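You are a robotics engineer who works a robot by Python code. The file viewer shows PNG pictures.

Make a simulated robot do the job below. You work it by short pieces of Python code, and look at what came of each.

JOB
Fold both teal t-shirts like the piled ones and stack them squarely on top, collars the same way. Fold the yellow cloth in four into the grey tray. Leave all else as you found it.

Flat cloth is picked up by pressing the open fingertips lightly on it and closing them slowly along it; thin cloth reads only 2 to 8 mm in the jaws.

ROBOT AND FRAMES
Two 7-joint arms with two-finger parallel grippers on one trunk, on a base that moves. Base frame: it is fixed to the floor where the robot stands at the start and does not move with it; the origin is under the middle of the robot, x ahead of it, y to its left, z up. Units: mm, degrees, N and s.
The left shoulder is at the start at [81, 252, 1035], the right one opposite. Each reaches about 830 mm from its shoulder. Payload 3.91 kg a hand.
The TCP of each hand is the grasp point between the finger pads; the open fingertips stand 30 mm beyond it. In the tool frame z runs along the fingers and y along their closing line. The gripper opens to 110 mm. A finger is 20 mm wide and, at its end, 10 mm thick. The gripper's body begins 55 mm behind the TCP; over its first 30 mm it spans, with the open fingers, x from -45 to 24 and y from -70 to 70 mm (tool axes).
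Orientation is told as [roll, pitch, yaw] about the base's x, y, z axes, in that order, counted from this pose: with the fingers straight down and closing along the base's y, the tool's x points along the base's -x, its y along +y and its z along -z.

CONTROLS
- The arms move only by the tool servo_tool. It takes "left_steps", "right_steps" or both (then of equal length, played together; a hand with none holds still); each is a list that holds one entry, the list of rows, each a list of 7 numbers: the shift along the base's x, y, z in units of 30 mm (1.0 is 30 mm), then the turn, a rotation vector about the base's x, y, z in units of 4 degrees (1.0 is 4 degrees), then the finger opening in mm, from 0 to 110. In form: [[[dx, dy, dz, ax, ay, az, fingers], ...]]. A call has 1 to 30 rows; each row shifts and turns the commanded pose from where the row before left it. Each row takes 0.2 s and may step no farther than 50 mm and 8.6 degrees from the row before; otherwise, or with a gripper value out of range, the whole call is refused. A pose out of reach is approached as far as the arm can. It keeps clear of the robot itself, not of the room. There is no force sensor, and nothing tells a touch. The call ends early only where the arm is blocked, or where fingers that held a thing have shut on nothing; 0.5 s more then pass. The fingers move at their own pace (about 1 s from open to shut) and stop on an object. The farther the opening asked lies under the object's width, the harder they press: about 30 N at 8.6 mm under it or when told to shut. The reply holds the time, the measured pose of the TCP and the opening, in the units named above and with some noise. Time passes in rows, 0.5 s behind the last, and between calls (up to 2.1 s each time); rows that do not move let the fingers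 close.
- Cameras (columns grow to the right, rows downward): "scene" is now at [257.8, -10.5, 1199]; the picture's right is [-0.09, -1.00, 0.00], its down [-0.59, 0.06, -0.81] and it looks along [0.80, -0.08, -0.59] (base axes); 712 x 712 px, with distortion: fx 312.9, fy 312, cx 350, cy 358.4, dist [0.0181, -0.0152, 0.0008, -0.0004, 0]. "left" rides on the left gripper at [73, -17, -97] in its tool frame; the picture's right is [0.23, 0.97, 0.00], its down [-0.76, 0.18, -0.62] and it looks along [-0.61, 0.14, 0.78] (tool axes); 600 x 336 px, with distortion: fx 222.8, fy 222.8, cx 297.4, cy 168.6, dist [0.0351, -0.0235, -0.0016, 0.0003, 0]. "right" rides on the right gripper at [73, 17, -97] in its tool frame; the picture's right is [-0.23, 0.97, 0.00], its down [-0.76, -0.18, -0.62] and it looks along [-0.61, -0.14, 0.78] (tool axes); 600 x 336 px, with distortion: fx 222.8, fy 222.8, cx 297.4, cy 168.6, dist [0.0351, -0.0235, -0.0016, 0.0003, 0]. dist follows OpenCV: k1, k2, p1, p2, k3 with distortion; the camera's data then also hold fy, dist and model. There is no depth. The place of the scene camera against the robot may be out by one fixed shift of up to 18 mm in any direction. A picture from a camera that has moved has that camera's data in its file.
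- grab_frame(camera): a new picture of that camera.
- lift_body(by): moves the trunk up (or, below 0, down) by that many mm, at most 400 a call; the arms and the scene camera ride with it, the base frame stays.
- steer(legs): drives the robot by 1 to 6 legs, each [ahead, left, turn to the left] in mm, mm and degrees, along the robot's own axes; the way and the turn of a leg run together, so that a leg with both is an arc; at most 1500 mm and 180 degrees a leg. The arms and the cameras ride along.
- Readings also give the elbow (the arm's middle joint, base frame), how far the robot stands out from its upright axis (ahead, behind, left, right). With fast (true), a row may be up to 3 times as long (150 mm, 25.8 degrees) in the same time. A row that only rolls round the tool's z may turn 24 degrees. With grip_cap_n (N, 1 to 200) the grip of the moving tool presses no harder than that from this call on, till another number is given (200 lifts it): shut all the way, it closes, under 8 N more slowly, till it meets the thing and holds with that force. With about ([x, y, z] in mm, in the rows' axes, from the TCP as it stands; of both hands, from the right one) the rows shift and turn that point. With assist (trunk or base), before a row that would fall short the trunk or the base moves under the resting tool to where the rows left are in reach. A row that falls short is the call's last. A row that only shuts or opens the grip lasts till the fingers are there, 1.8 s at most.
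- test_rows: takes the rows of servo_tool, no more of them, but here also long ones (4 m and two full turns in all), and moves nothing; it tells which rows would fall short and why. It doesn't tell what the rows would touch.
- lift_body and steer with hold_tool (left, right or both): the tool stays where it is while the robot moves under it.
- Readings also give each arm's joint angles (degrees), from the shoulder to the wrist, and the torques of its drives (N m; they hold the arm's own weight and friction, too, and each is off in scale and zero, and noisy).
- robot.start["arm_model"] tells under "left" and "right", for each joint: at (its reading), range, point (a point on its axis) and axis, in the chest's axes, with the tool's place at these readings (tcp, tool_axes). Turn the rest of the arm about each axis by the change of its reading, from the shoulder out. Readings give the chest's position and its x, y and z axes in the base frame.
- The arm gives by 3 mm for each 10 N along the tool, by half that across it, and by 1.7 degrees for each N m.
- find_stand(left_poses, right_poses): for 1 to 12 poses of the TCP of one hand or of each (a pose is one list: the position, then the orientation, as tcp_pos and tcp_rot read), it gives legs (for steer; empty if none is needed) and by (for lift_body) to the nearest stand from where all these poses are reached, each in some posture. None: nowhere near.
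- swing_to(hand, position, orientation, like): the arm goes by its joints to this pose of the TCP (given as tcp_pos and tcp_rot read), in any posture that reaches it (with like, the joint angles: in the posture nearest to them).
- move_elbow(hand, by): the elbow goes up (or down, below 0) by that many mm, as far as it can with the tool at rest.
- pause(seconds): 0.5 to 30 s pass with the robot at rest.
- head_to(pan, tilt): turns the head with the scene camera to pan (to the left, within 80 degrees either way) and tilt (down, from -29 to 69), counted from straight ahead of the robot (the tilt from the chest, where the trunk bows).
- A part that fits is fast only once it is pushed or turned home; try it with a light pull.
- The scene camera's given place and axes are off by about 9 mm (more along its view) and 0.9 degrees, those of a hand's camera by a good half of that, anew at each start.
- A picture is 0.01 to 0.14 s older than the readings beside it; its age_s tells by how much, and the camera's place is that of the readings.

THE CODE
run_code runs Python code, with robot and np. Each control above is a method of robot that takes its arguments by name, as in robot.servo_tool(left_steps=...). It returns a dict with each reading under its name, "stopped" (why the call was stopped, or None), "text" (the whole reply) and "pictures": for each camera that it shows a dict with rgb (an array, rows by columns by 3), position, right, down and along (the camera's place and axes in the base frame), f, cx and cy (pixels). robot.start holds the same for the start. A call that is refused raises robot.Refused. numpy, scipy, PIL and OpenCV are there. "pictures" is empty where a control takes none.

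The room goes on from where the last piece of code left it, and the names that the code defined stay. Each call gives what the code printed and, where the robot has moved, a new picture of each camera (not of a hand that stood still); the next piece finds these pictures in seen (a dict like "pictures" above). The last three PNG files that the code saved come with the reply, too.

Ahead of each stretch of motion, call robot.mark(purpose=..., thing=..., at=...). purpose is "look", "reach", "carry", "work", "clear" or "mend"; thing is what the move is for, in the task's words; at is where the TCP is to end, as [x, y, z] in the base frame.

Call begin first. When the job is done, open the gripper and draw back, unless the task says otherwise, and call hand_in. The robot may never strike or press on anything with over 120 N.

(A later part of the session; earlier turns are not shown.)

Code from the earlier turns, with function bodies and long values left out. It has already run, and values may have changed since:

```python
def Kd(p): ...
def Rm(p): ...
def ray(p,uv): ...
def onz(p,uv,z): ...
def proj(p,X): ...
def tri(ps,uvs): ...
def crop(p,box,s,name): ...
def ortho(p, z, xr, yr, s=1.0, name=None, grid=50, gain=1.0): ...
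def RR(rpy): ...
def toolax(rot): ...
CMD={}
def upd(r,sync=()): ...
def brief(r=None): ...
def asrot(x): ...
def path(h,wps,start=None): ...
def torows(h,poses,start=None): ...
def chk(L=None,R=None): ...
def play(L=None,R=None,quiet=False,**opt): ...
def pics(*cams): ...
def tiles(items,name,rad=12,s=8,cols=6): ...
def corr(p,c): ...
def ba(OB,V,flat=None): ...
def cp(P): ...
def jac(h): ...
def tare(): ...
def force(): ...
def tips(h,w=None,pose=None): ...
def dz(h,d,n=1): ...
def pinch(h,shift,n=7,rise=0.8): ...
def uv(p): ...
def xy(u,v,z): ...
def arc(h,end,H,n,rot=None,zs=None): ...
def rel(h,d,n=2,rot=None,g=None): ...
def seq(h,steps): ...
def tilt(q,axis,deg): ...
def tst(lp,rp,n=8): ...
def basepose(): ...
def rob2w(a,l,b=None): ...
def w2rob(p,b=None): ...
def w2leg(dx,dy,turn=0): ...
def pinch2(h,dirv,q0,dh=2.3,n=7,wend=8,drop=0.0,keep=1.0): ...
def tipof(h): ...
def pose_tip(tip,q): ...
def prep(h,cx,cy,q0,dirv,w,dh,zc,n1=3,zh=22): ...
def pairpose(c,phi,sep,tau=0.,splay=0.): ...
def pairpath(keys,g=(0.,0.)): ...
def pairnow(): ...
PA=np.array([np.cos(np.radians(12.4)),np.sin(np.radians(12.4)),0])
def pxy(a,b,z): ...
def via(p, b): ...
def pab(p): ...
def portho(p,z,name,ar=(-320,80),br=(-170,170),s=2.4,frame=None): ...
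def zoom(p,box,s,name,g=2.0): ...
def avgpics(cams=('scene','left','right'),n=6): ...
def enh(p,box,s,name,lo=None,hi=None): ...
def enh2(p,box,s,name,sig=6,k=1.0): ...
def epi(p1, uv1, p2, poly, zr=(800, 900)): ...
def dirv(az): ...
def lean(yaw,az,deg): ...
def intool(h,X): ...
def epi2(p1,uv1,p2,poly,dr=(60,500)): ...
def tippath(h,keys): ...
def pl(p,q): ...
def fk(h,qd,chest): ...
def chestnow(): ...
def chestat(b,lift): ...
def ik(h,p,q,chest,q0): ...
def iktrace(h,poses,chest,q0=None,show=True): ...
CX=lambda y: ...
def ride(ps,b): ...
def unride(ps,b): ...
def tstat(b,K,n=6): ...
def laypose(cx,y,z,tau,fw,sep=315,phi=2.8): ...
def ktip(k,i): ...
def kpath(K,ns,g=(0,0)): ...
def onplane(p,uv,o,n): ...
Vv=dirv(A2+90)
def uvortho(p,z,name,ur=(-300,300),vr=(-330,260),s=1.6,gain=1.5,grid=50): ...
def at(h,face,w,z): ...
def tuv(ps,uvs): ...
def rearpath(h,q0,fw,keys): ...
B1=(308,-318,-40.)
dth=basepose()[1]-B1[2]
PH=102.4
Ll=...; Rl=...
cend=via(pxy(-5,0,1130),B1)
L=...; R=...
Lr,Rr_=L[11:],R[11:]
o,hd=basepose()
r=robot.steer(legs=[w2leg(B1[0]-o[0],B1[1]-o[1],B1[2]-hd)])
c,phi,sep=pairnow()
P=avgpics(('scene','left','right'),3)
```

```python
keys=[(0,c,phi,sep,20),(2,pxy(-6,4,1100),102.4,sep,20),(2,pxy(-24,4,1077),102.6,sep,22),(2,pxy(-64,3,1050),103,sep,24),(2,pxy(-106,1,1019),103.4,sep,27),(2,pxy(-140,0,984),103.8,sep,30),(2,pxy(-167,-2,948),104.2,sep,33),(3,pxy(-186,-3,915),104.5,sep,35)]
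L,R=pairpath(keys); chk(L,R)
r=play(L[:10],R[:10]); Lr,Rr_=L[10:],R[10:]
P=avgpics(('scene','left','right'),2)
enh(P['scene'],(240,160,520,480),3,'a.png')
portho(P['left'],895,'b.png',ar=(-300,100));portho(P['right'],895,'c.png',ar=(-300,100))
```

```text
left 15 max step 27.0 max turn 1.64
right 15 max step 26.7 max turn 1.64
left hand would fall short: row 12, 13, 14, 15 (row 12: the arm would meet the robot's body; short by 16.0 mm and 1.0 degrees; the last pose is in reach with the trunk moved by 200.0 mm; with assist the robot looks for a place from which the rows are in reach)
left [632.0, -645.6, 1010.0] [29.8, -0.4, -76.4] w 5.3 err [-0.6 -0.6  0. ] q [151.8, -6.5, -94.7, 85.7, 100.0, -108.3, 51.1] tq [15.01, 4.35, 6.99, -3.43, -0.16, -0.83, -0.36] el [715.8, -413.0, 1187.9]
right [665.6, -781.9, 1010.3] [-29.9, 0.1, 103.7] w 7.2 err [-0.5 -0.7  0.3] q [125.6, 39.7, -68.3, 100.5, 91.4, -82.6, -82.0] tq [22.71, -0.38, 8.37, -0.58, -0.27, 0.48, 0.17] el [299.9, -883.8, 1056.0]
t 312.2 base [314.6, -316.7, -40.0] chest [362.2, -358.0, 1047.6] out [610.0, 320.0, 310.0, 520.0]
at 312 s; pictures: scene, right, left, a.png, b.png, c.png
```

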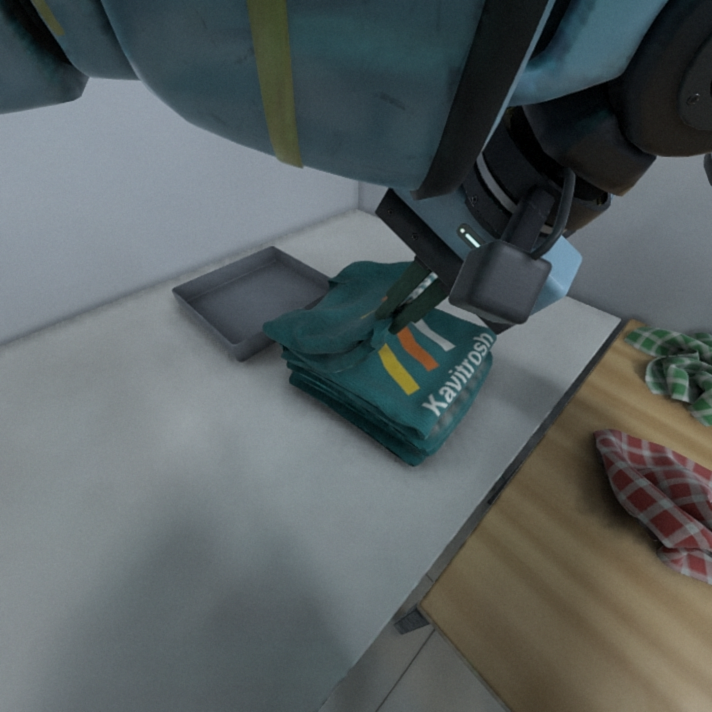

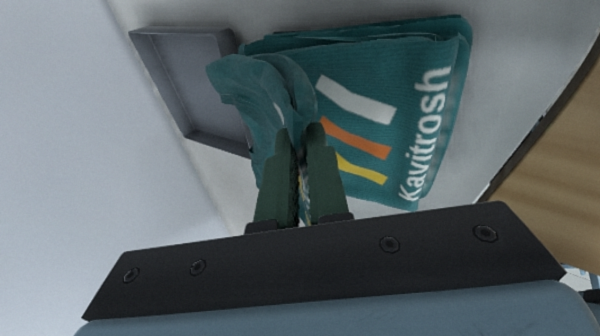

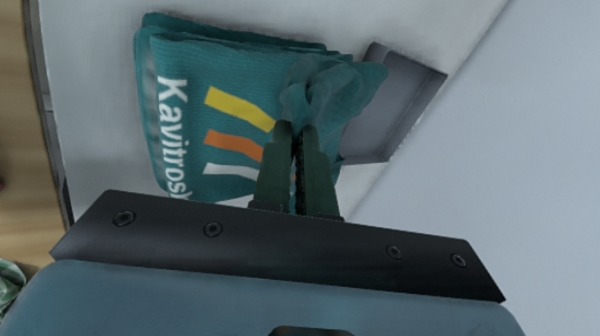

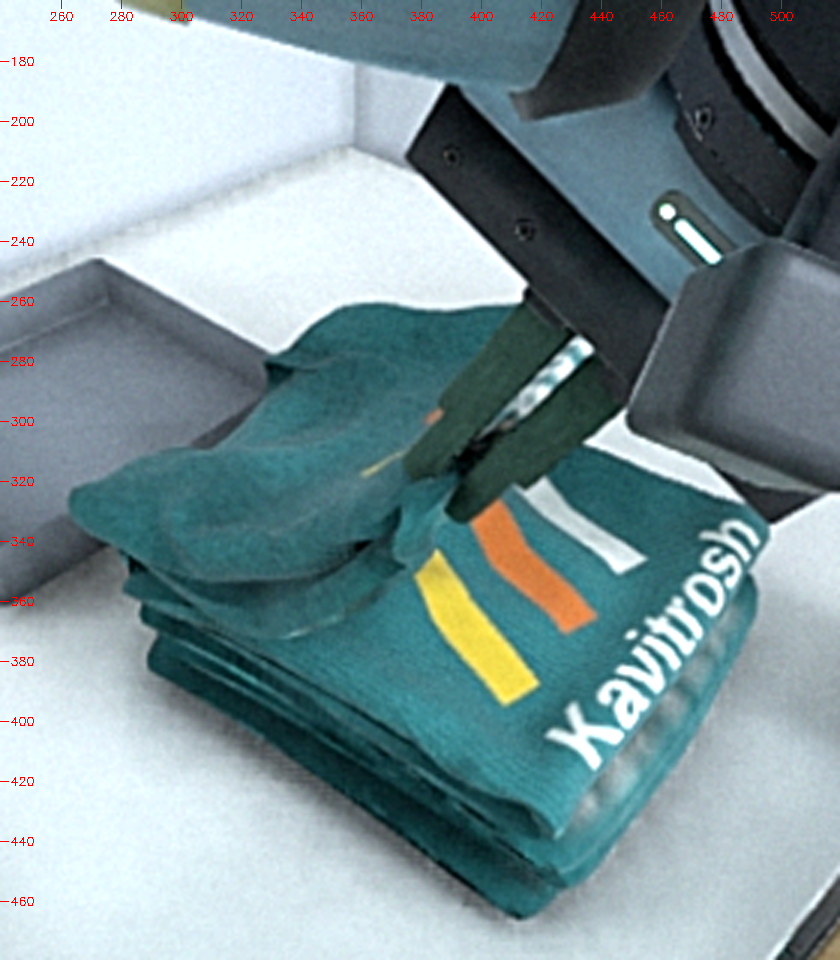

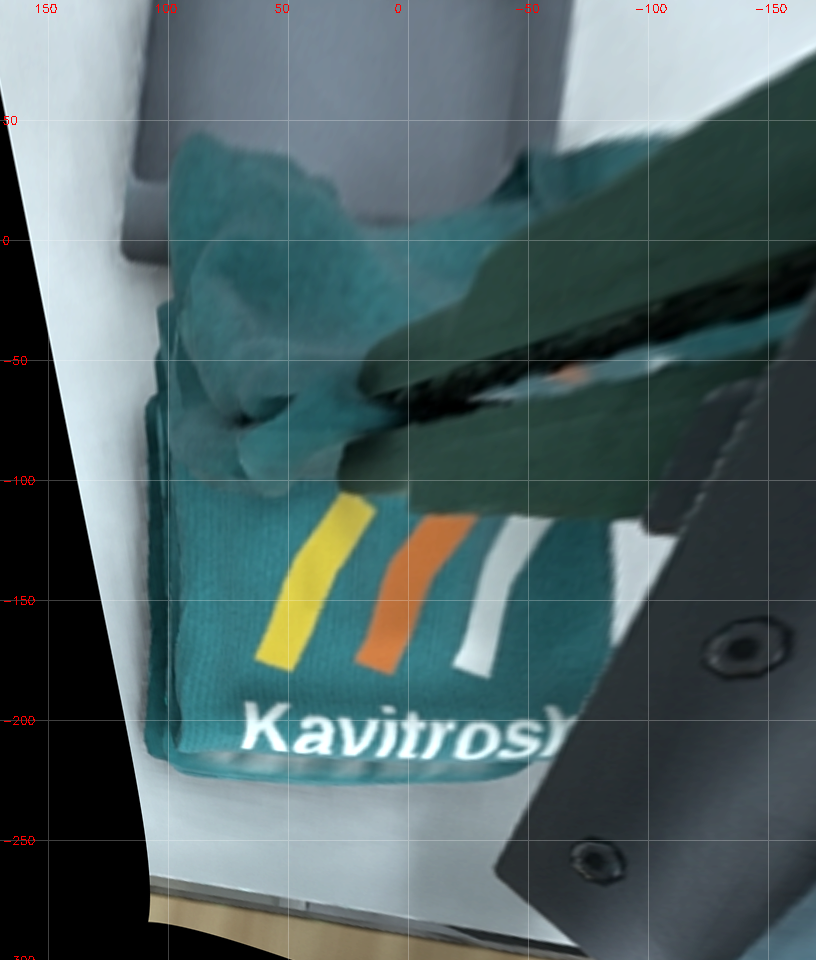

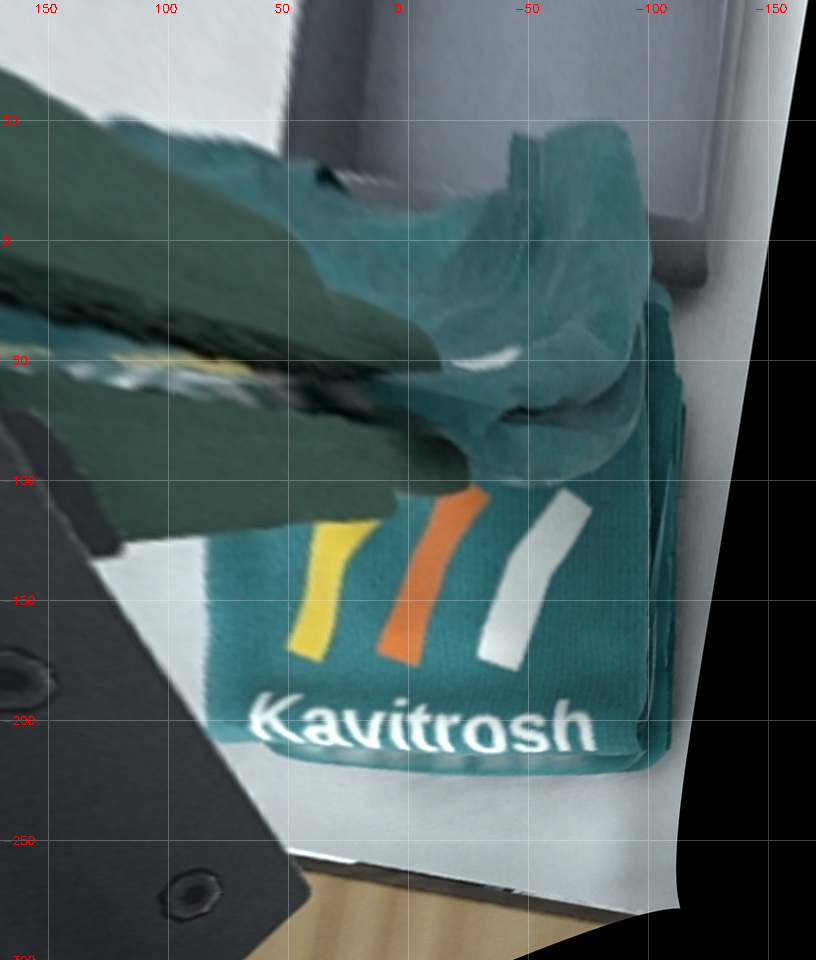

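```python
c,phi,sep=pairnow()
for ta in (30,26,22,18):
    L,R=pairpath([(0,c,phi,sep,30),(2,pxy(-167,-2,950),104.2,sep,(30+ta)/2-1),(3,pxy(-186,-3,918),104.5,sep,ta),(2,pxy(-191,-3,905),104.5,sep,ta),(3,pxy(-215,-3,925),104.5,sep,ta-4)])
    print(ta); chk(L,R)
```

```text
30
left 10 max step 24.0 max turn 2.0
right 10 max step 23.700000000000003 max turn 2.0
left hand would fall short: row 3, 4, 5, 6, 7, 8, 9, 10 (row 3: the arm would meet the robot's body; short by 15.0 mm and 0.0 degrees; the last pose is in reach with the trunk moved by 100.0 mm; with assist the robot looks for a place from which the rows are in reach)
26
left 10 max step 23.400000000000002 max turn 2.0
right 10 max step 23.1 max turn 2.0
left hand would fall short: row 3, 4, 5, 6, 7, 8, 9 (row 3: the arm would meet the robot's body; short by 6.0 mm and 0.0 degrees; the last pose is in reach with the trunk moved by 100.0 mm; with assist the robot looks for a place from which the rows are in reach)
22
left 10 max step 22.8 max turn 2.92
right 10 max step 22.5 max turn 2.92
left hand would fall short: row 10 (row 10: the arm would meet the robot's body; short by 14.0 mm and 2.0 degrees; the last pose is in reach with the trunk moved by 50.0 mm; with assist the robot looks for a place from which the rows are in reach)
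18
left 10 max step 22.5 max turn 4.0
right 10 max step 22.2 max turn 4.0
every row is in reach
at 312 s; pictures: scene
```

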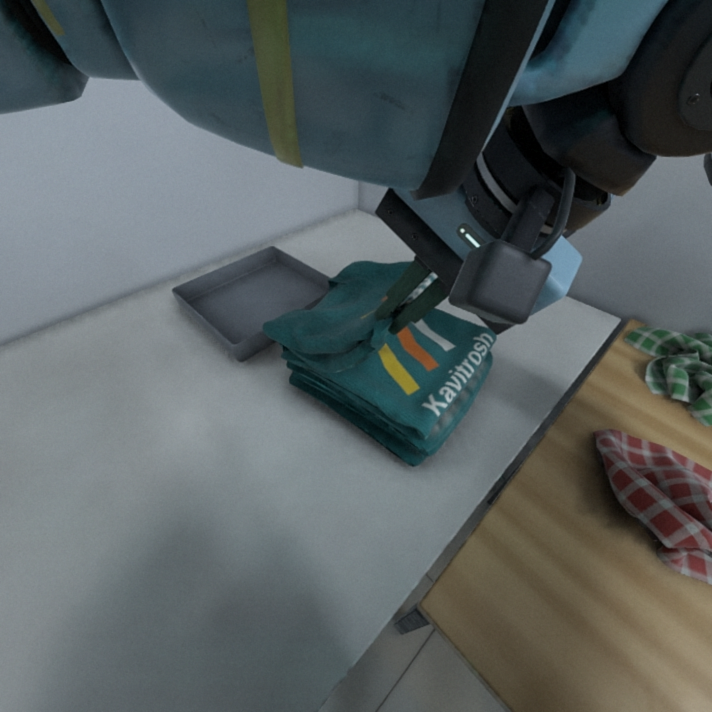

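```python
L,R=pairpath([(0,c,phi,sep,30),(2,pxy(-167,-2,950),104.2,sep,23),(3,pxy(-186,-3,918),104.5,sep,20),(2,pxy(-192,-3,903),104.5,sep,20)])
chk(L,R)
r=play(L,R)
P=avgpics(('scene','left','right'),2)
enh(P['scene'],(240,200,540,480),3,'a.png')
portho(P['left'],905,'b.png',ar=(-300,100));portho(P['right'],905,'c.png',ar=(-300,100))
```

```text
left 7 max step 22.2 max turn 4.24
right 7 max step 21.9 max turn 4.24
every row is in reach
left [586.2, -658.5, 931.8] [19.8, -0.1, -75.5] w 5.3 err [-0.1 -0.2  0.6] q [142.3, -9.3, -94.8, 87.4, 98.6, -100.2, 58.9] tq [14.84, 3.11, 7.36, -3.31, 0.2, -0.4, -0.2] el [718.9, -437.1, 1137.1]
right [621.0, -794.6, 931.7] [-20.2, 0.3, 104.4] w 7.2 err [-0.4 -0.5  0.5] q [121.0, 45.3, -73.5, 106.7, 89.6, -84.4, -83.1] tq [21.11, -0.32, 8.29, -0.28, -0.23, 0.15, 0.18] el [270.2, -891.0, 1032.1]
t 314.1 base [314.6, -316.7, -40.0] chest [362.3, -357.9, 1047.2] out [600.0, 320.0, 320.0, 540.0]
at 314 s; pictures: scene, right, left, a.png, b.png, c.png
```

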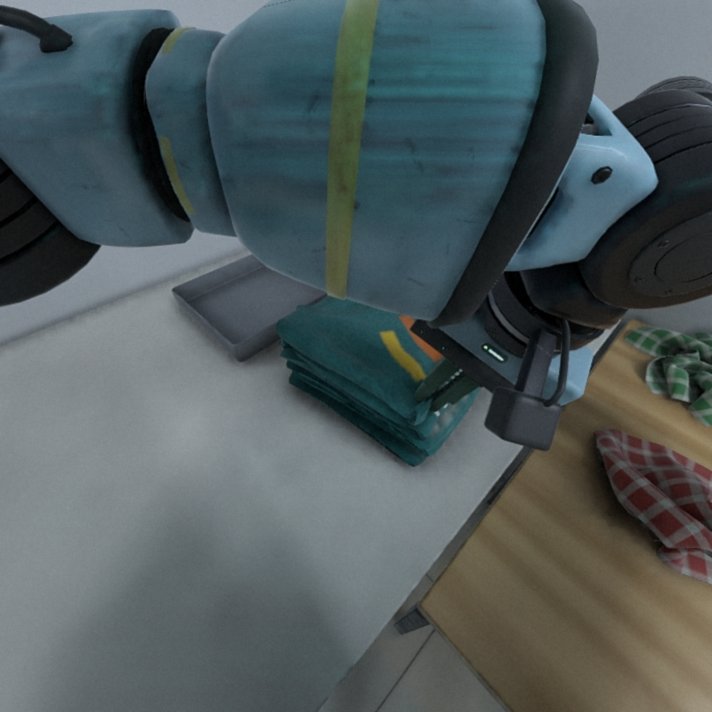

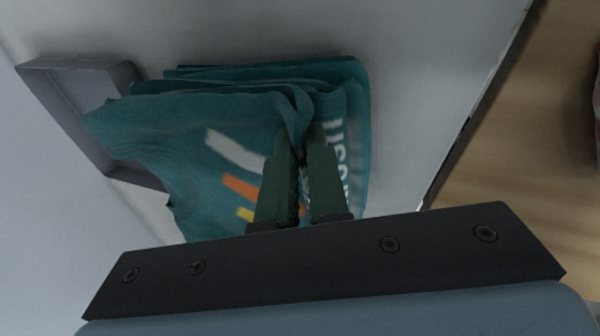

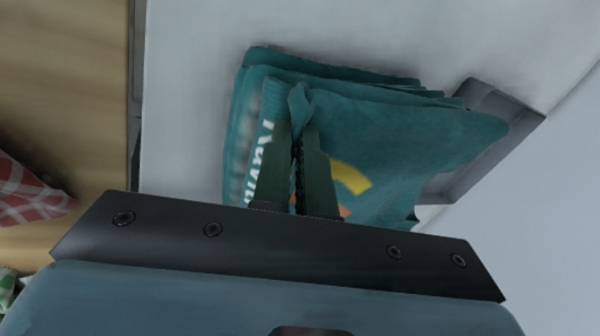

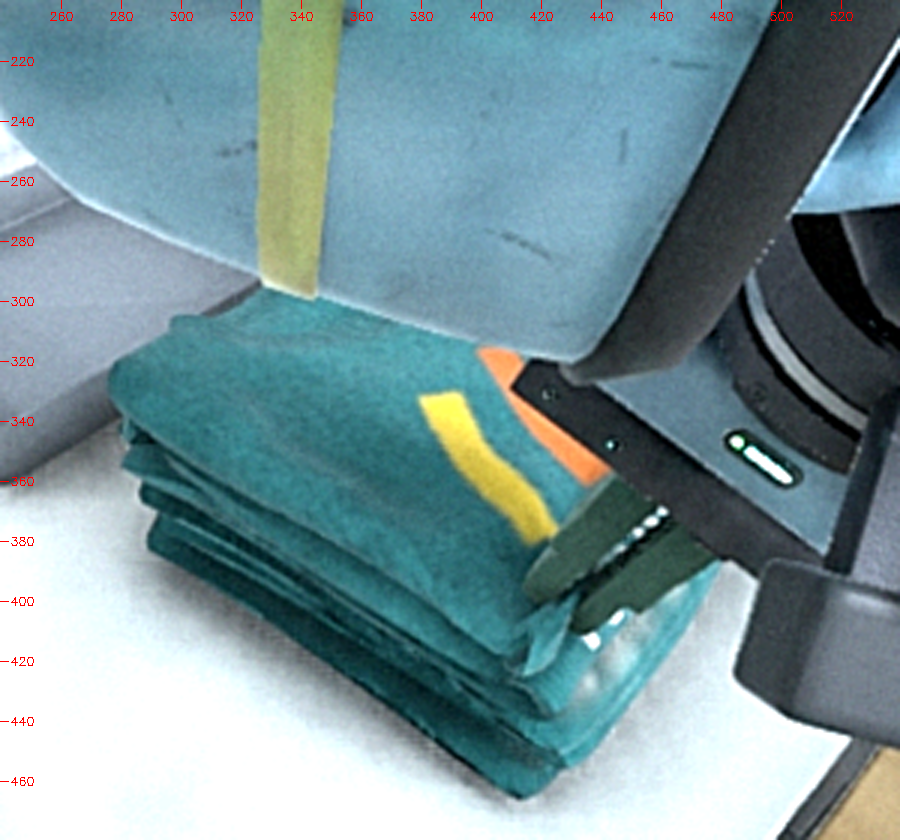

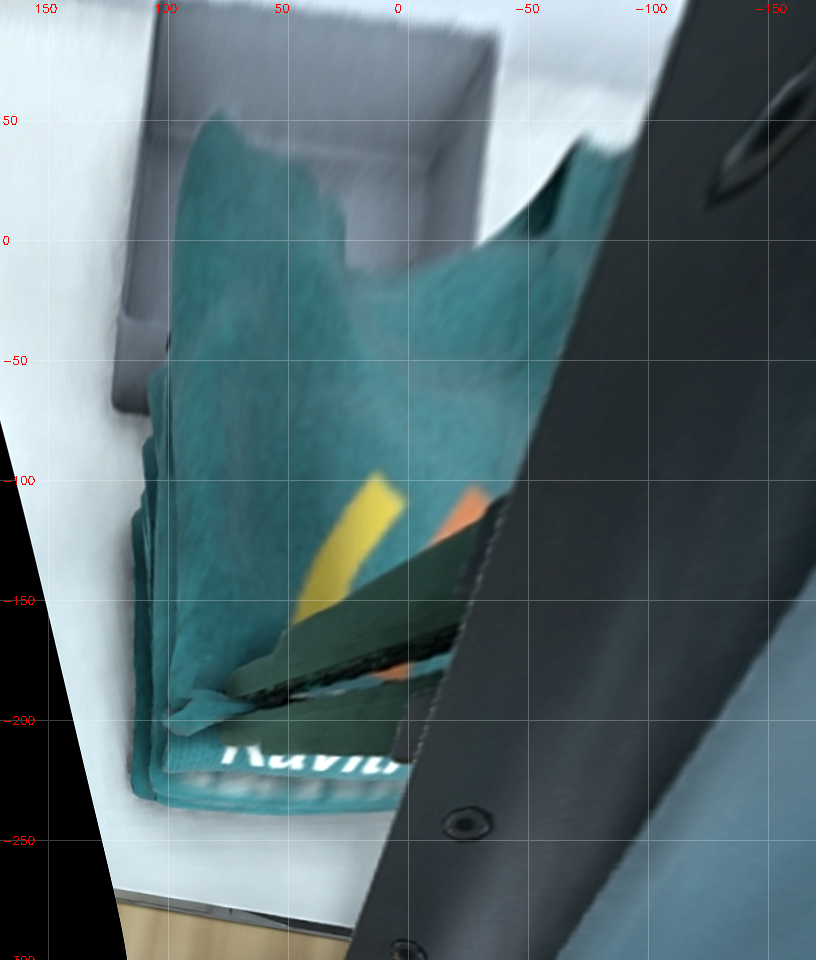

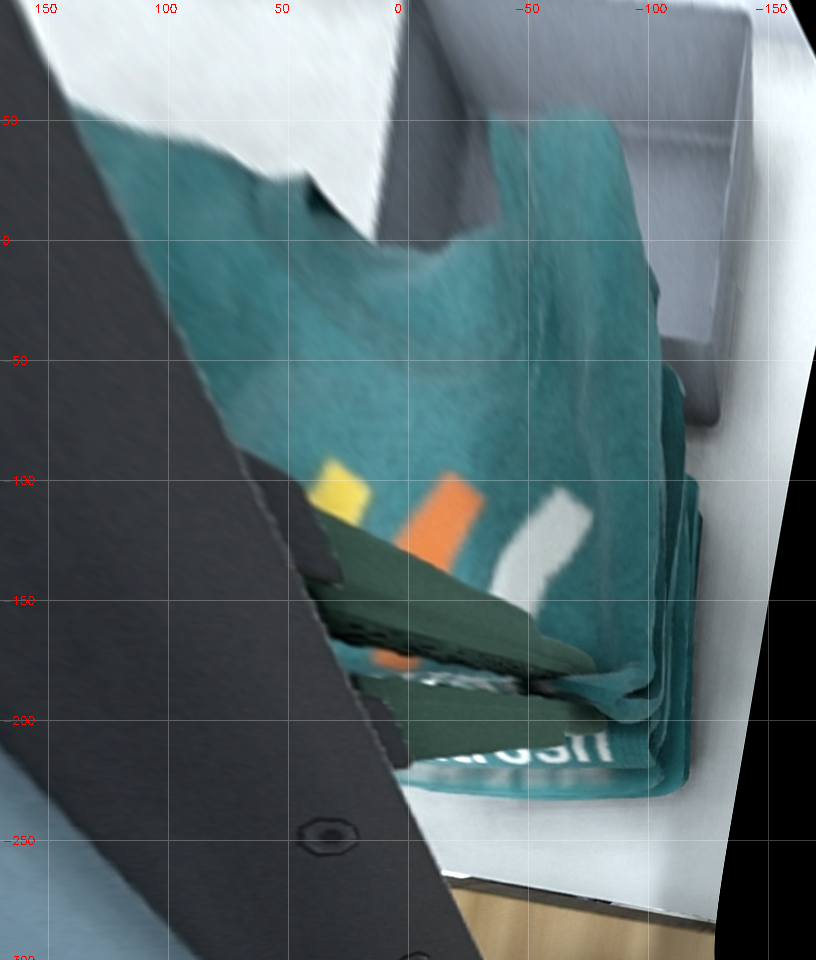

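```python
print(tri([P['scene'],P['left']],[(277,322),(508,127)]), pab(tri([P['scene'],P['left']],[(277,322),(508,127)])[0]))
c,phi,sep=pairnow()
L,R=pairpath([(0,c,phi,sep,20),(4,c-14*PA+[0,0,1],phi,sep,14),(3,c-42*PA+[0,0,14],phi,sep,8),(3,c-44*PA+[0,0,70],phi,sep,4)])
ws=[12,20,27,33,33,33,33,33,33,33]
L=[(a[0],a[1],w) for a,w in zip(L,ws)];R=[(a[0],a[1],w) for a,w in zip(R,ws)]
chk(L,R)
```

```text
(array([ 778.8057373 , -588.10810261,  923.76348459]), [1.753302297611603, 1.753302297611881]) [ -1.7  93.9 923.8]
left 10 max step 24.599999999999998 max turn 2.16
right 10 max step 24.599999999999998 max turn 2.16
every row is in reach
at 314 s; pictures: scene
```

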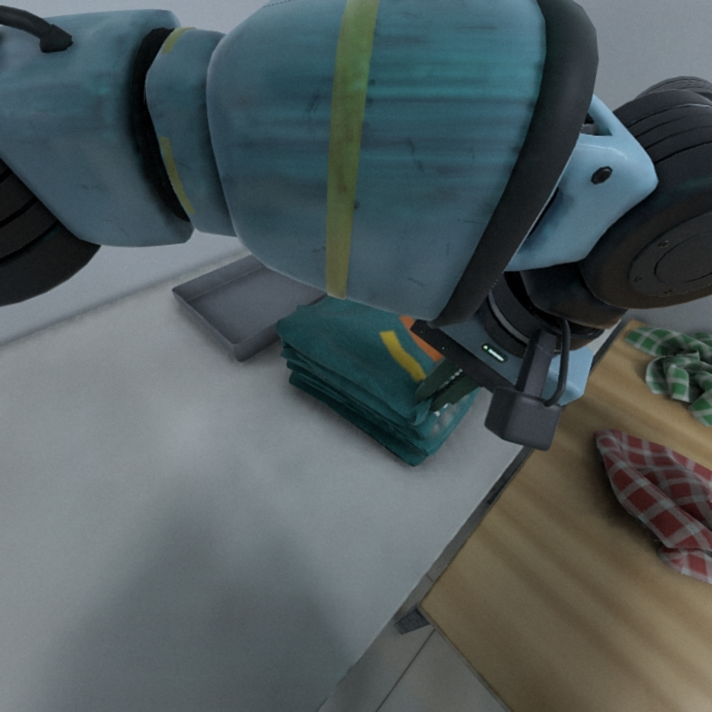

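```python
L,R=pairpath([(0,c,phi,sep,20),(5,c-17*PA+[0,0,2],phi,sep,11)])
ws=[12,20,28,35,40]
L=[(a[0],a[1],w) for a,w in zip(L,ws)];R=[(a[0],a[1],w) for a,w in zip(R,ws)]
robot.mark(purpose="clear",thing="folded second t-shirt on the pile",at=[float(v) for v in pxy(-215,70,1010)])
r=play(L,R)
P=avgpics(('scene','left','right'),2)
enh(P['right'],(190,50,410,220),4.5,'a.png')
enh(P['left'],(190,50,410,220),4.5,'b.png')
enh(P['scene'],(340,330,520,480),5,'c.png')
```

```text
left [573.5, -661.0, 934.3] [10.8, 0.1, -75.6] w 40.3 err [-0.6 -0.2 -0.1] q [139.8, -6.8, -91.1, 88.1, 100.4, -96.9, 58.6] tq [16.86, 2.55, 7.99, -2.88, -0.06, -0.29, -0.27] el [732.8, -430.2, 1126.0]
right [609.1, -796.9, 934.0] [-10.8, 0.1, 104.4] w 40.4 err [-0.1 -0.3 -0.4] q [123.8, 42.2, -75.5, 103.5, 92.0, -93.5, -83.0] tq [22.1, -1.63, 8.29, -0.02, 0.16, 0.07, 0.16] el [287.0, -888.0, 1044.1]
t 316.3 base [314.6, -316.7, -40.0] chest [362.2, -357.9, 1047.2] out [600.0, 320.0, 310.0, 530.0]
at 316 s; pictures: scene, right, left, a.png, b.png, c.png
```

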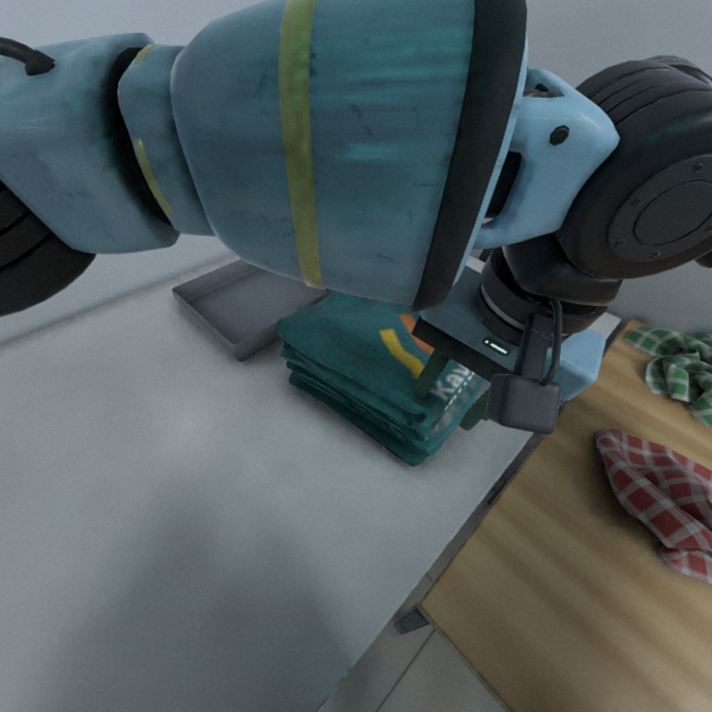

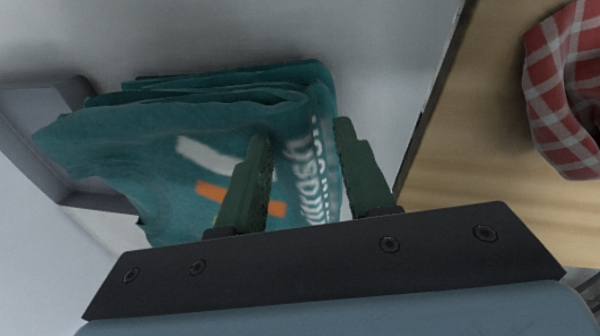

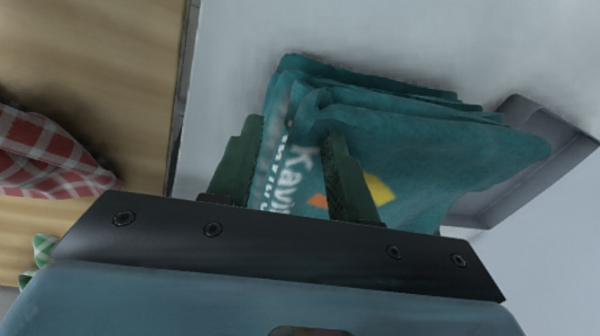

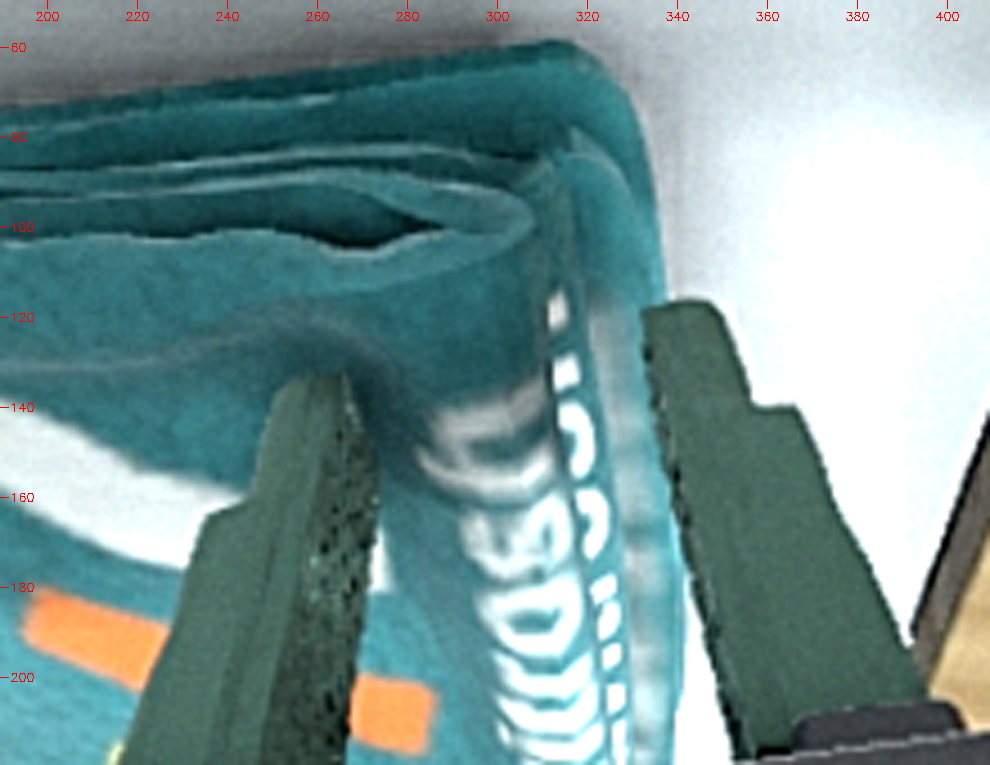

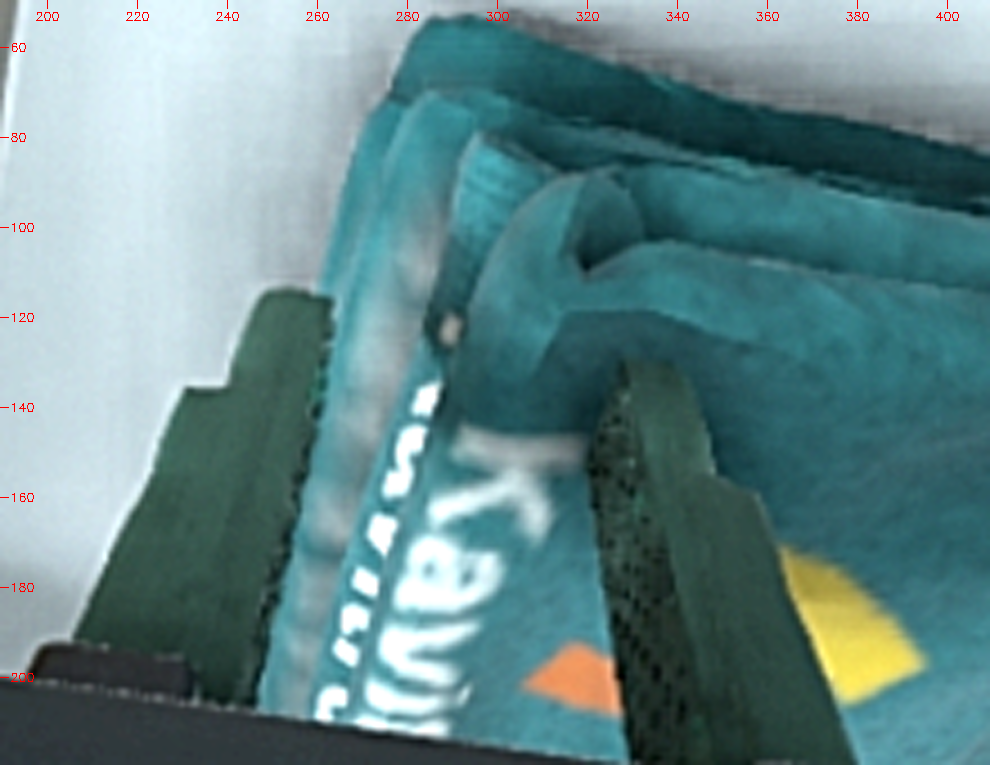

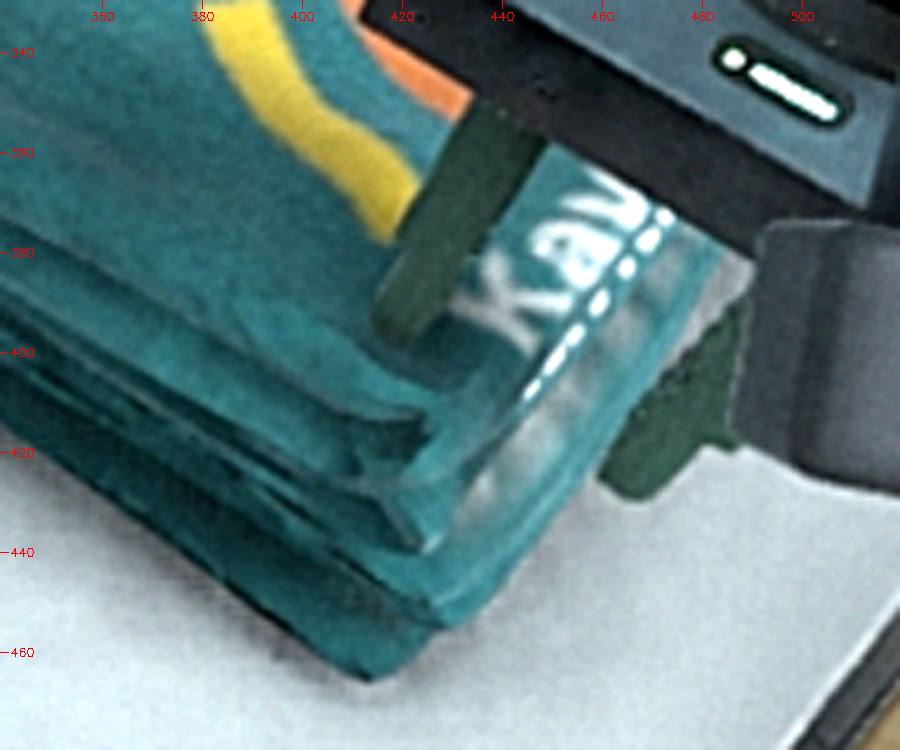

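```python
hd=basepose()[1]
tl,tr=tipof('left'),tipof('right')
L=tippath('left',[(3,tl+[0,0,55]-4*PA,None,None),(4,np.r_[rob2w(450,20),985],lean(hd-35,hd,8),50),(7,np.r_[rob2w(430,260),975],lean(hd-20,hd,0),50)])
R=tippath('right',[(3,tr+[0,0,55]-4*PA,None,None),(4,np.r_[rob2w(470,-260),985],lean(hd+118,hd,4),50),(7,np.r_[rob2w(440,-300),985],lean(hd+70,hd,0),50)])
chk(L,R)
```

```text
left 14 max step 40.5 max turn 2.44
right 14 max step 34.199999999999996 max turn 6.92
every row is in reach
at 316 s; pictures: scene
```

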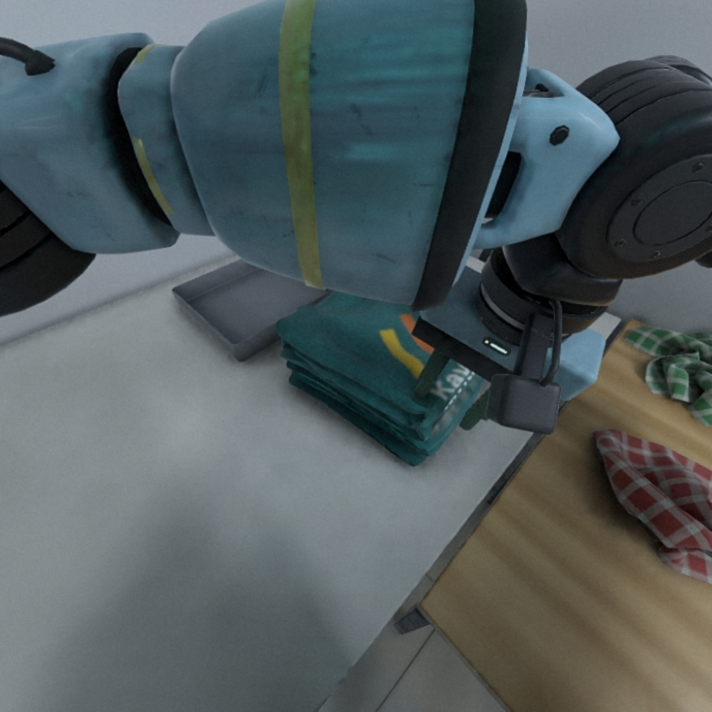

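```python
r=play(L,R)
P=avgpics(('scene','left','right'),5); P4s=P
enh(P['scene'],(240,220,540,480),3.4,'a.png')
portho(P['scene'],915,'b.png',ar=(-300,100)); portho(P['scene'],803,'c.png',ar=(-300,300))
```

```text
left [810.6, -393.9, 1005.6] [0.0, 0.2, -60.0] w 50.2 err [-0.5  0.   0.6] q [140.3, 56.2, -80.2, 117.1, 109.7, -106.4, 44.6] tq [13.45, -2.54, 6.71, -4.1, 0.19, -0.16, -0.23] el [856.8, -103.9, 1100.1]
right [458.3, -830.1, 1014.6] [0.1, -0.2, 30.1] w 50.4 err [-0.5 -0.8 -0.4] q [141.5, 60.5, -80.8, 113.7, 108.8, -108.4, -12.9] tq [16.28, -3.68, 7.2, -1.42, 0.08, -0.08, 0.17] el [174.1, -888.0, 1098.0]
t 319.6 base [314.6, -316.8, -40.0] chest [362.2, -358.6, 1046.6] out [500.0, 320.0, 580.0, 600.0]
at 320 s; pictures: scene, right, left, a.png, b.png, c.png
```

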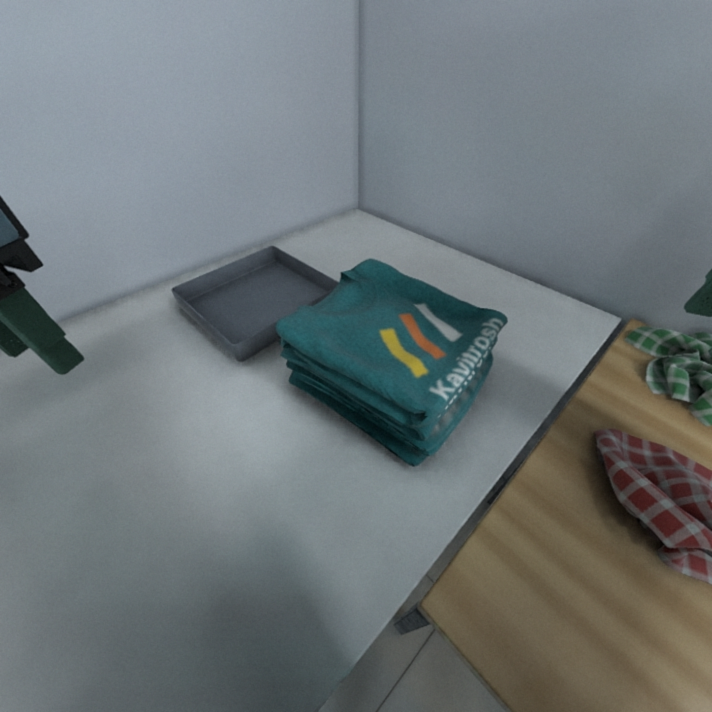

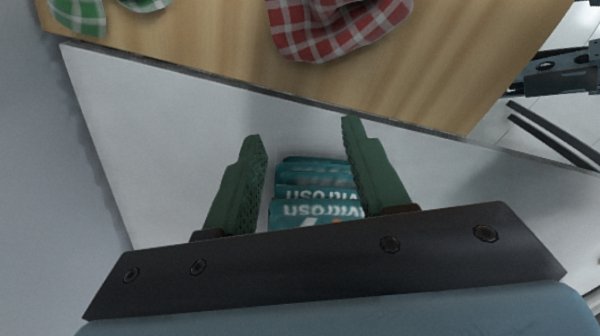

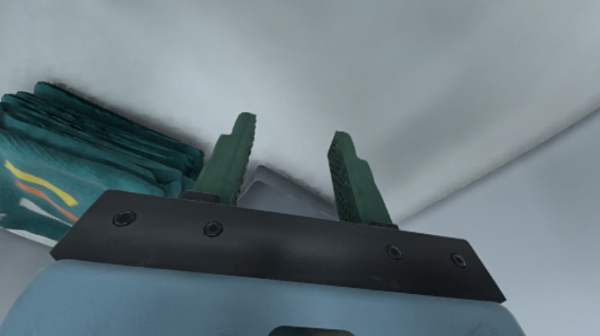

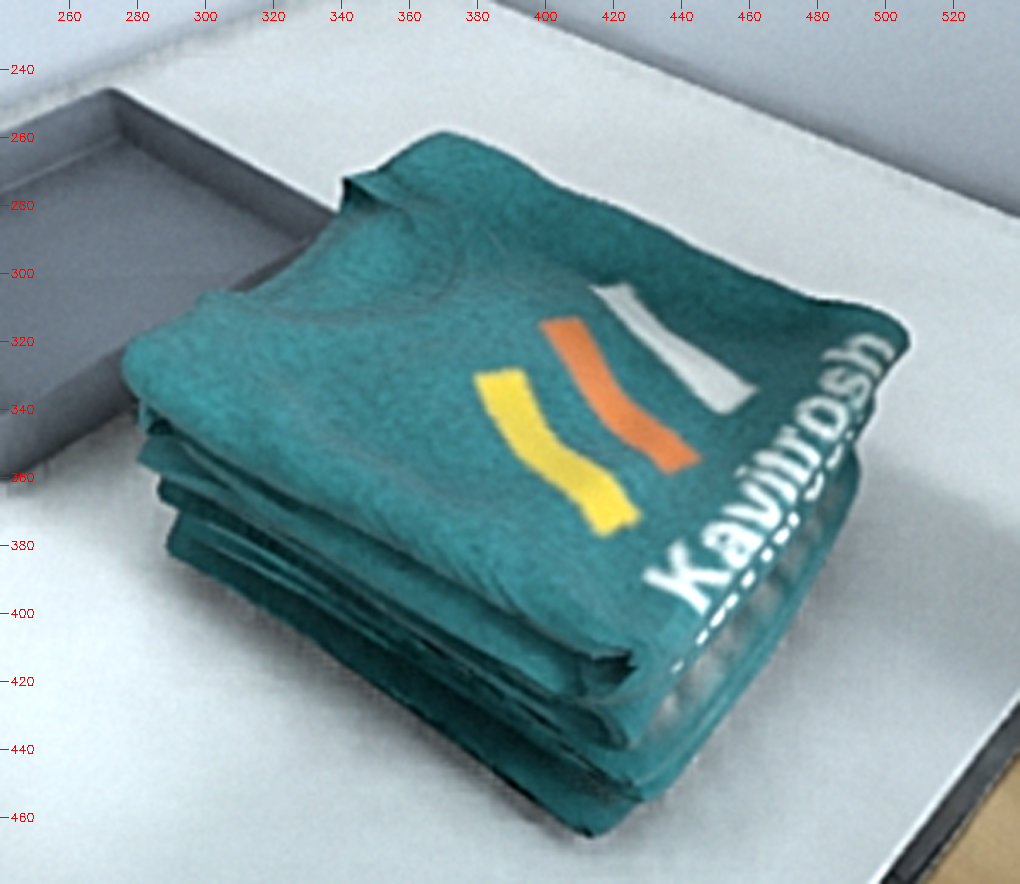

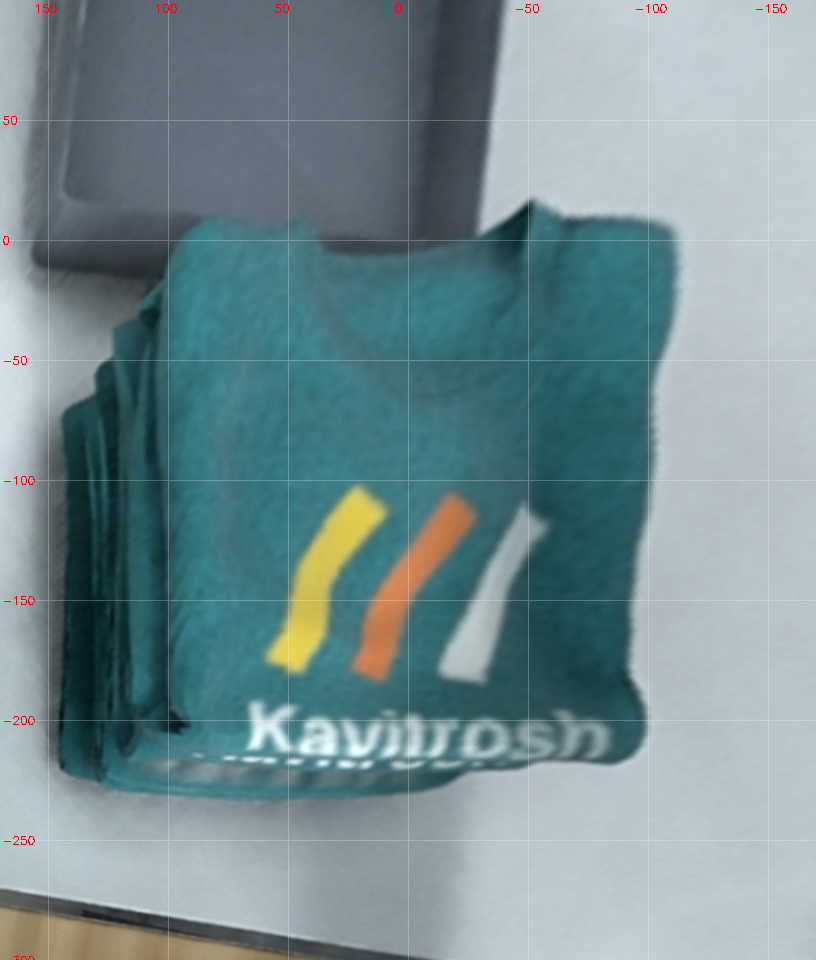

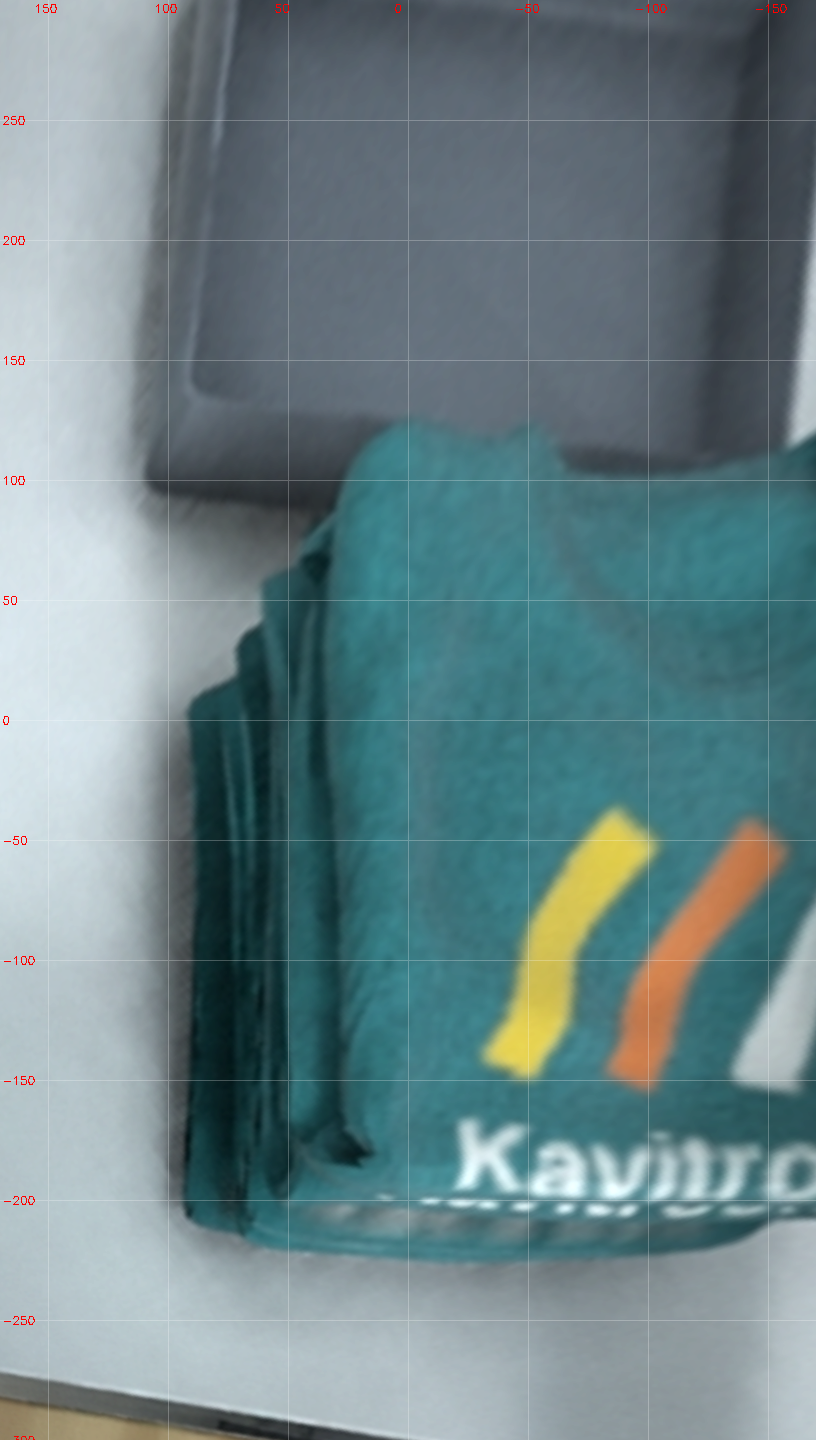

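```python
B5=(185,120,0.); o,hd=basepose()
robot.mark(purpose='reach',thing='yellow cloth',at=[615,380,1005])
r=robot.steer(legs=[w2leg(B5[0]-o[0],B5[1]-o[1],B5[2]-hd)]); print(r['stopped']); upd(r,('left','right')); brief(r)
P=avgpics(('scene','left','right'),5); PY=P
enh(P['scene'],(200,340,420,560),4.5,'a.png')
ortho(P['scene'],810,(440,760),(50,370),3,'b.png',gain=1.5)
```

```text
None
left [611.1, 385.3, 1005.3] [0.0, 0.2, -19.6] w 50.2 err [0. 0. 0.] q [140.3, 56.1, -80.2, 117.0, 109.6, -106.4, 44.6] tq [13.46, -2.67, 7.11, -3.08, 0.1, -0.08, -0.24] el [459.1, 635.9, 1099.9]
right [624.6, -174.7, 1015.0] [0.0, -0.2, 70.5] w 50.4 err [0. 0. 0.] q [141.5, 60.5, -80.8, 113.8, 108.8, -108.4, -13.0] tq [16.5, -3.74, 7.18, -1.51, 0.13, -0.01, 0.22] el [446.0, -403.0, 1098.1]
t 323.7 base [181.9, 117.2, 0.8] chest [245.9, 122.3, 1046.8] out [500.0, 320.0, 580.0, 600.0]
at 324 s; pictures: scene, right, left, a.png, b.png
```

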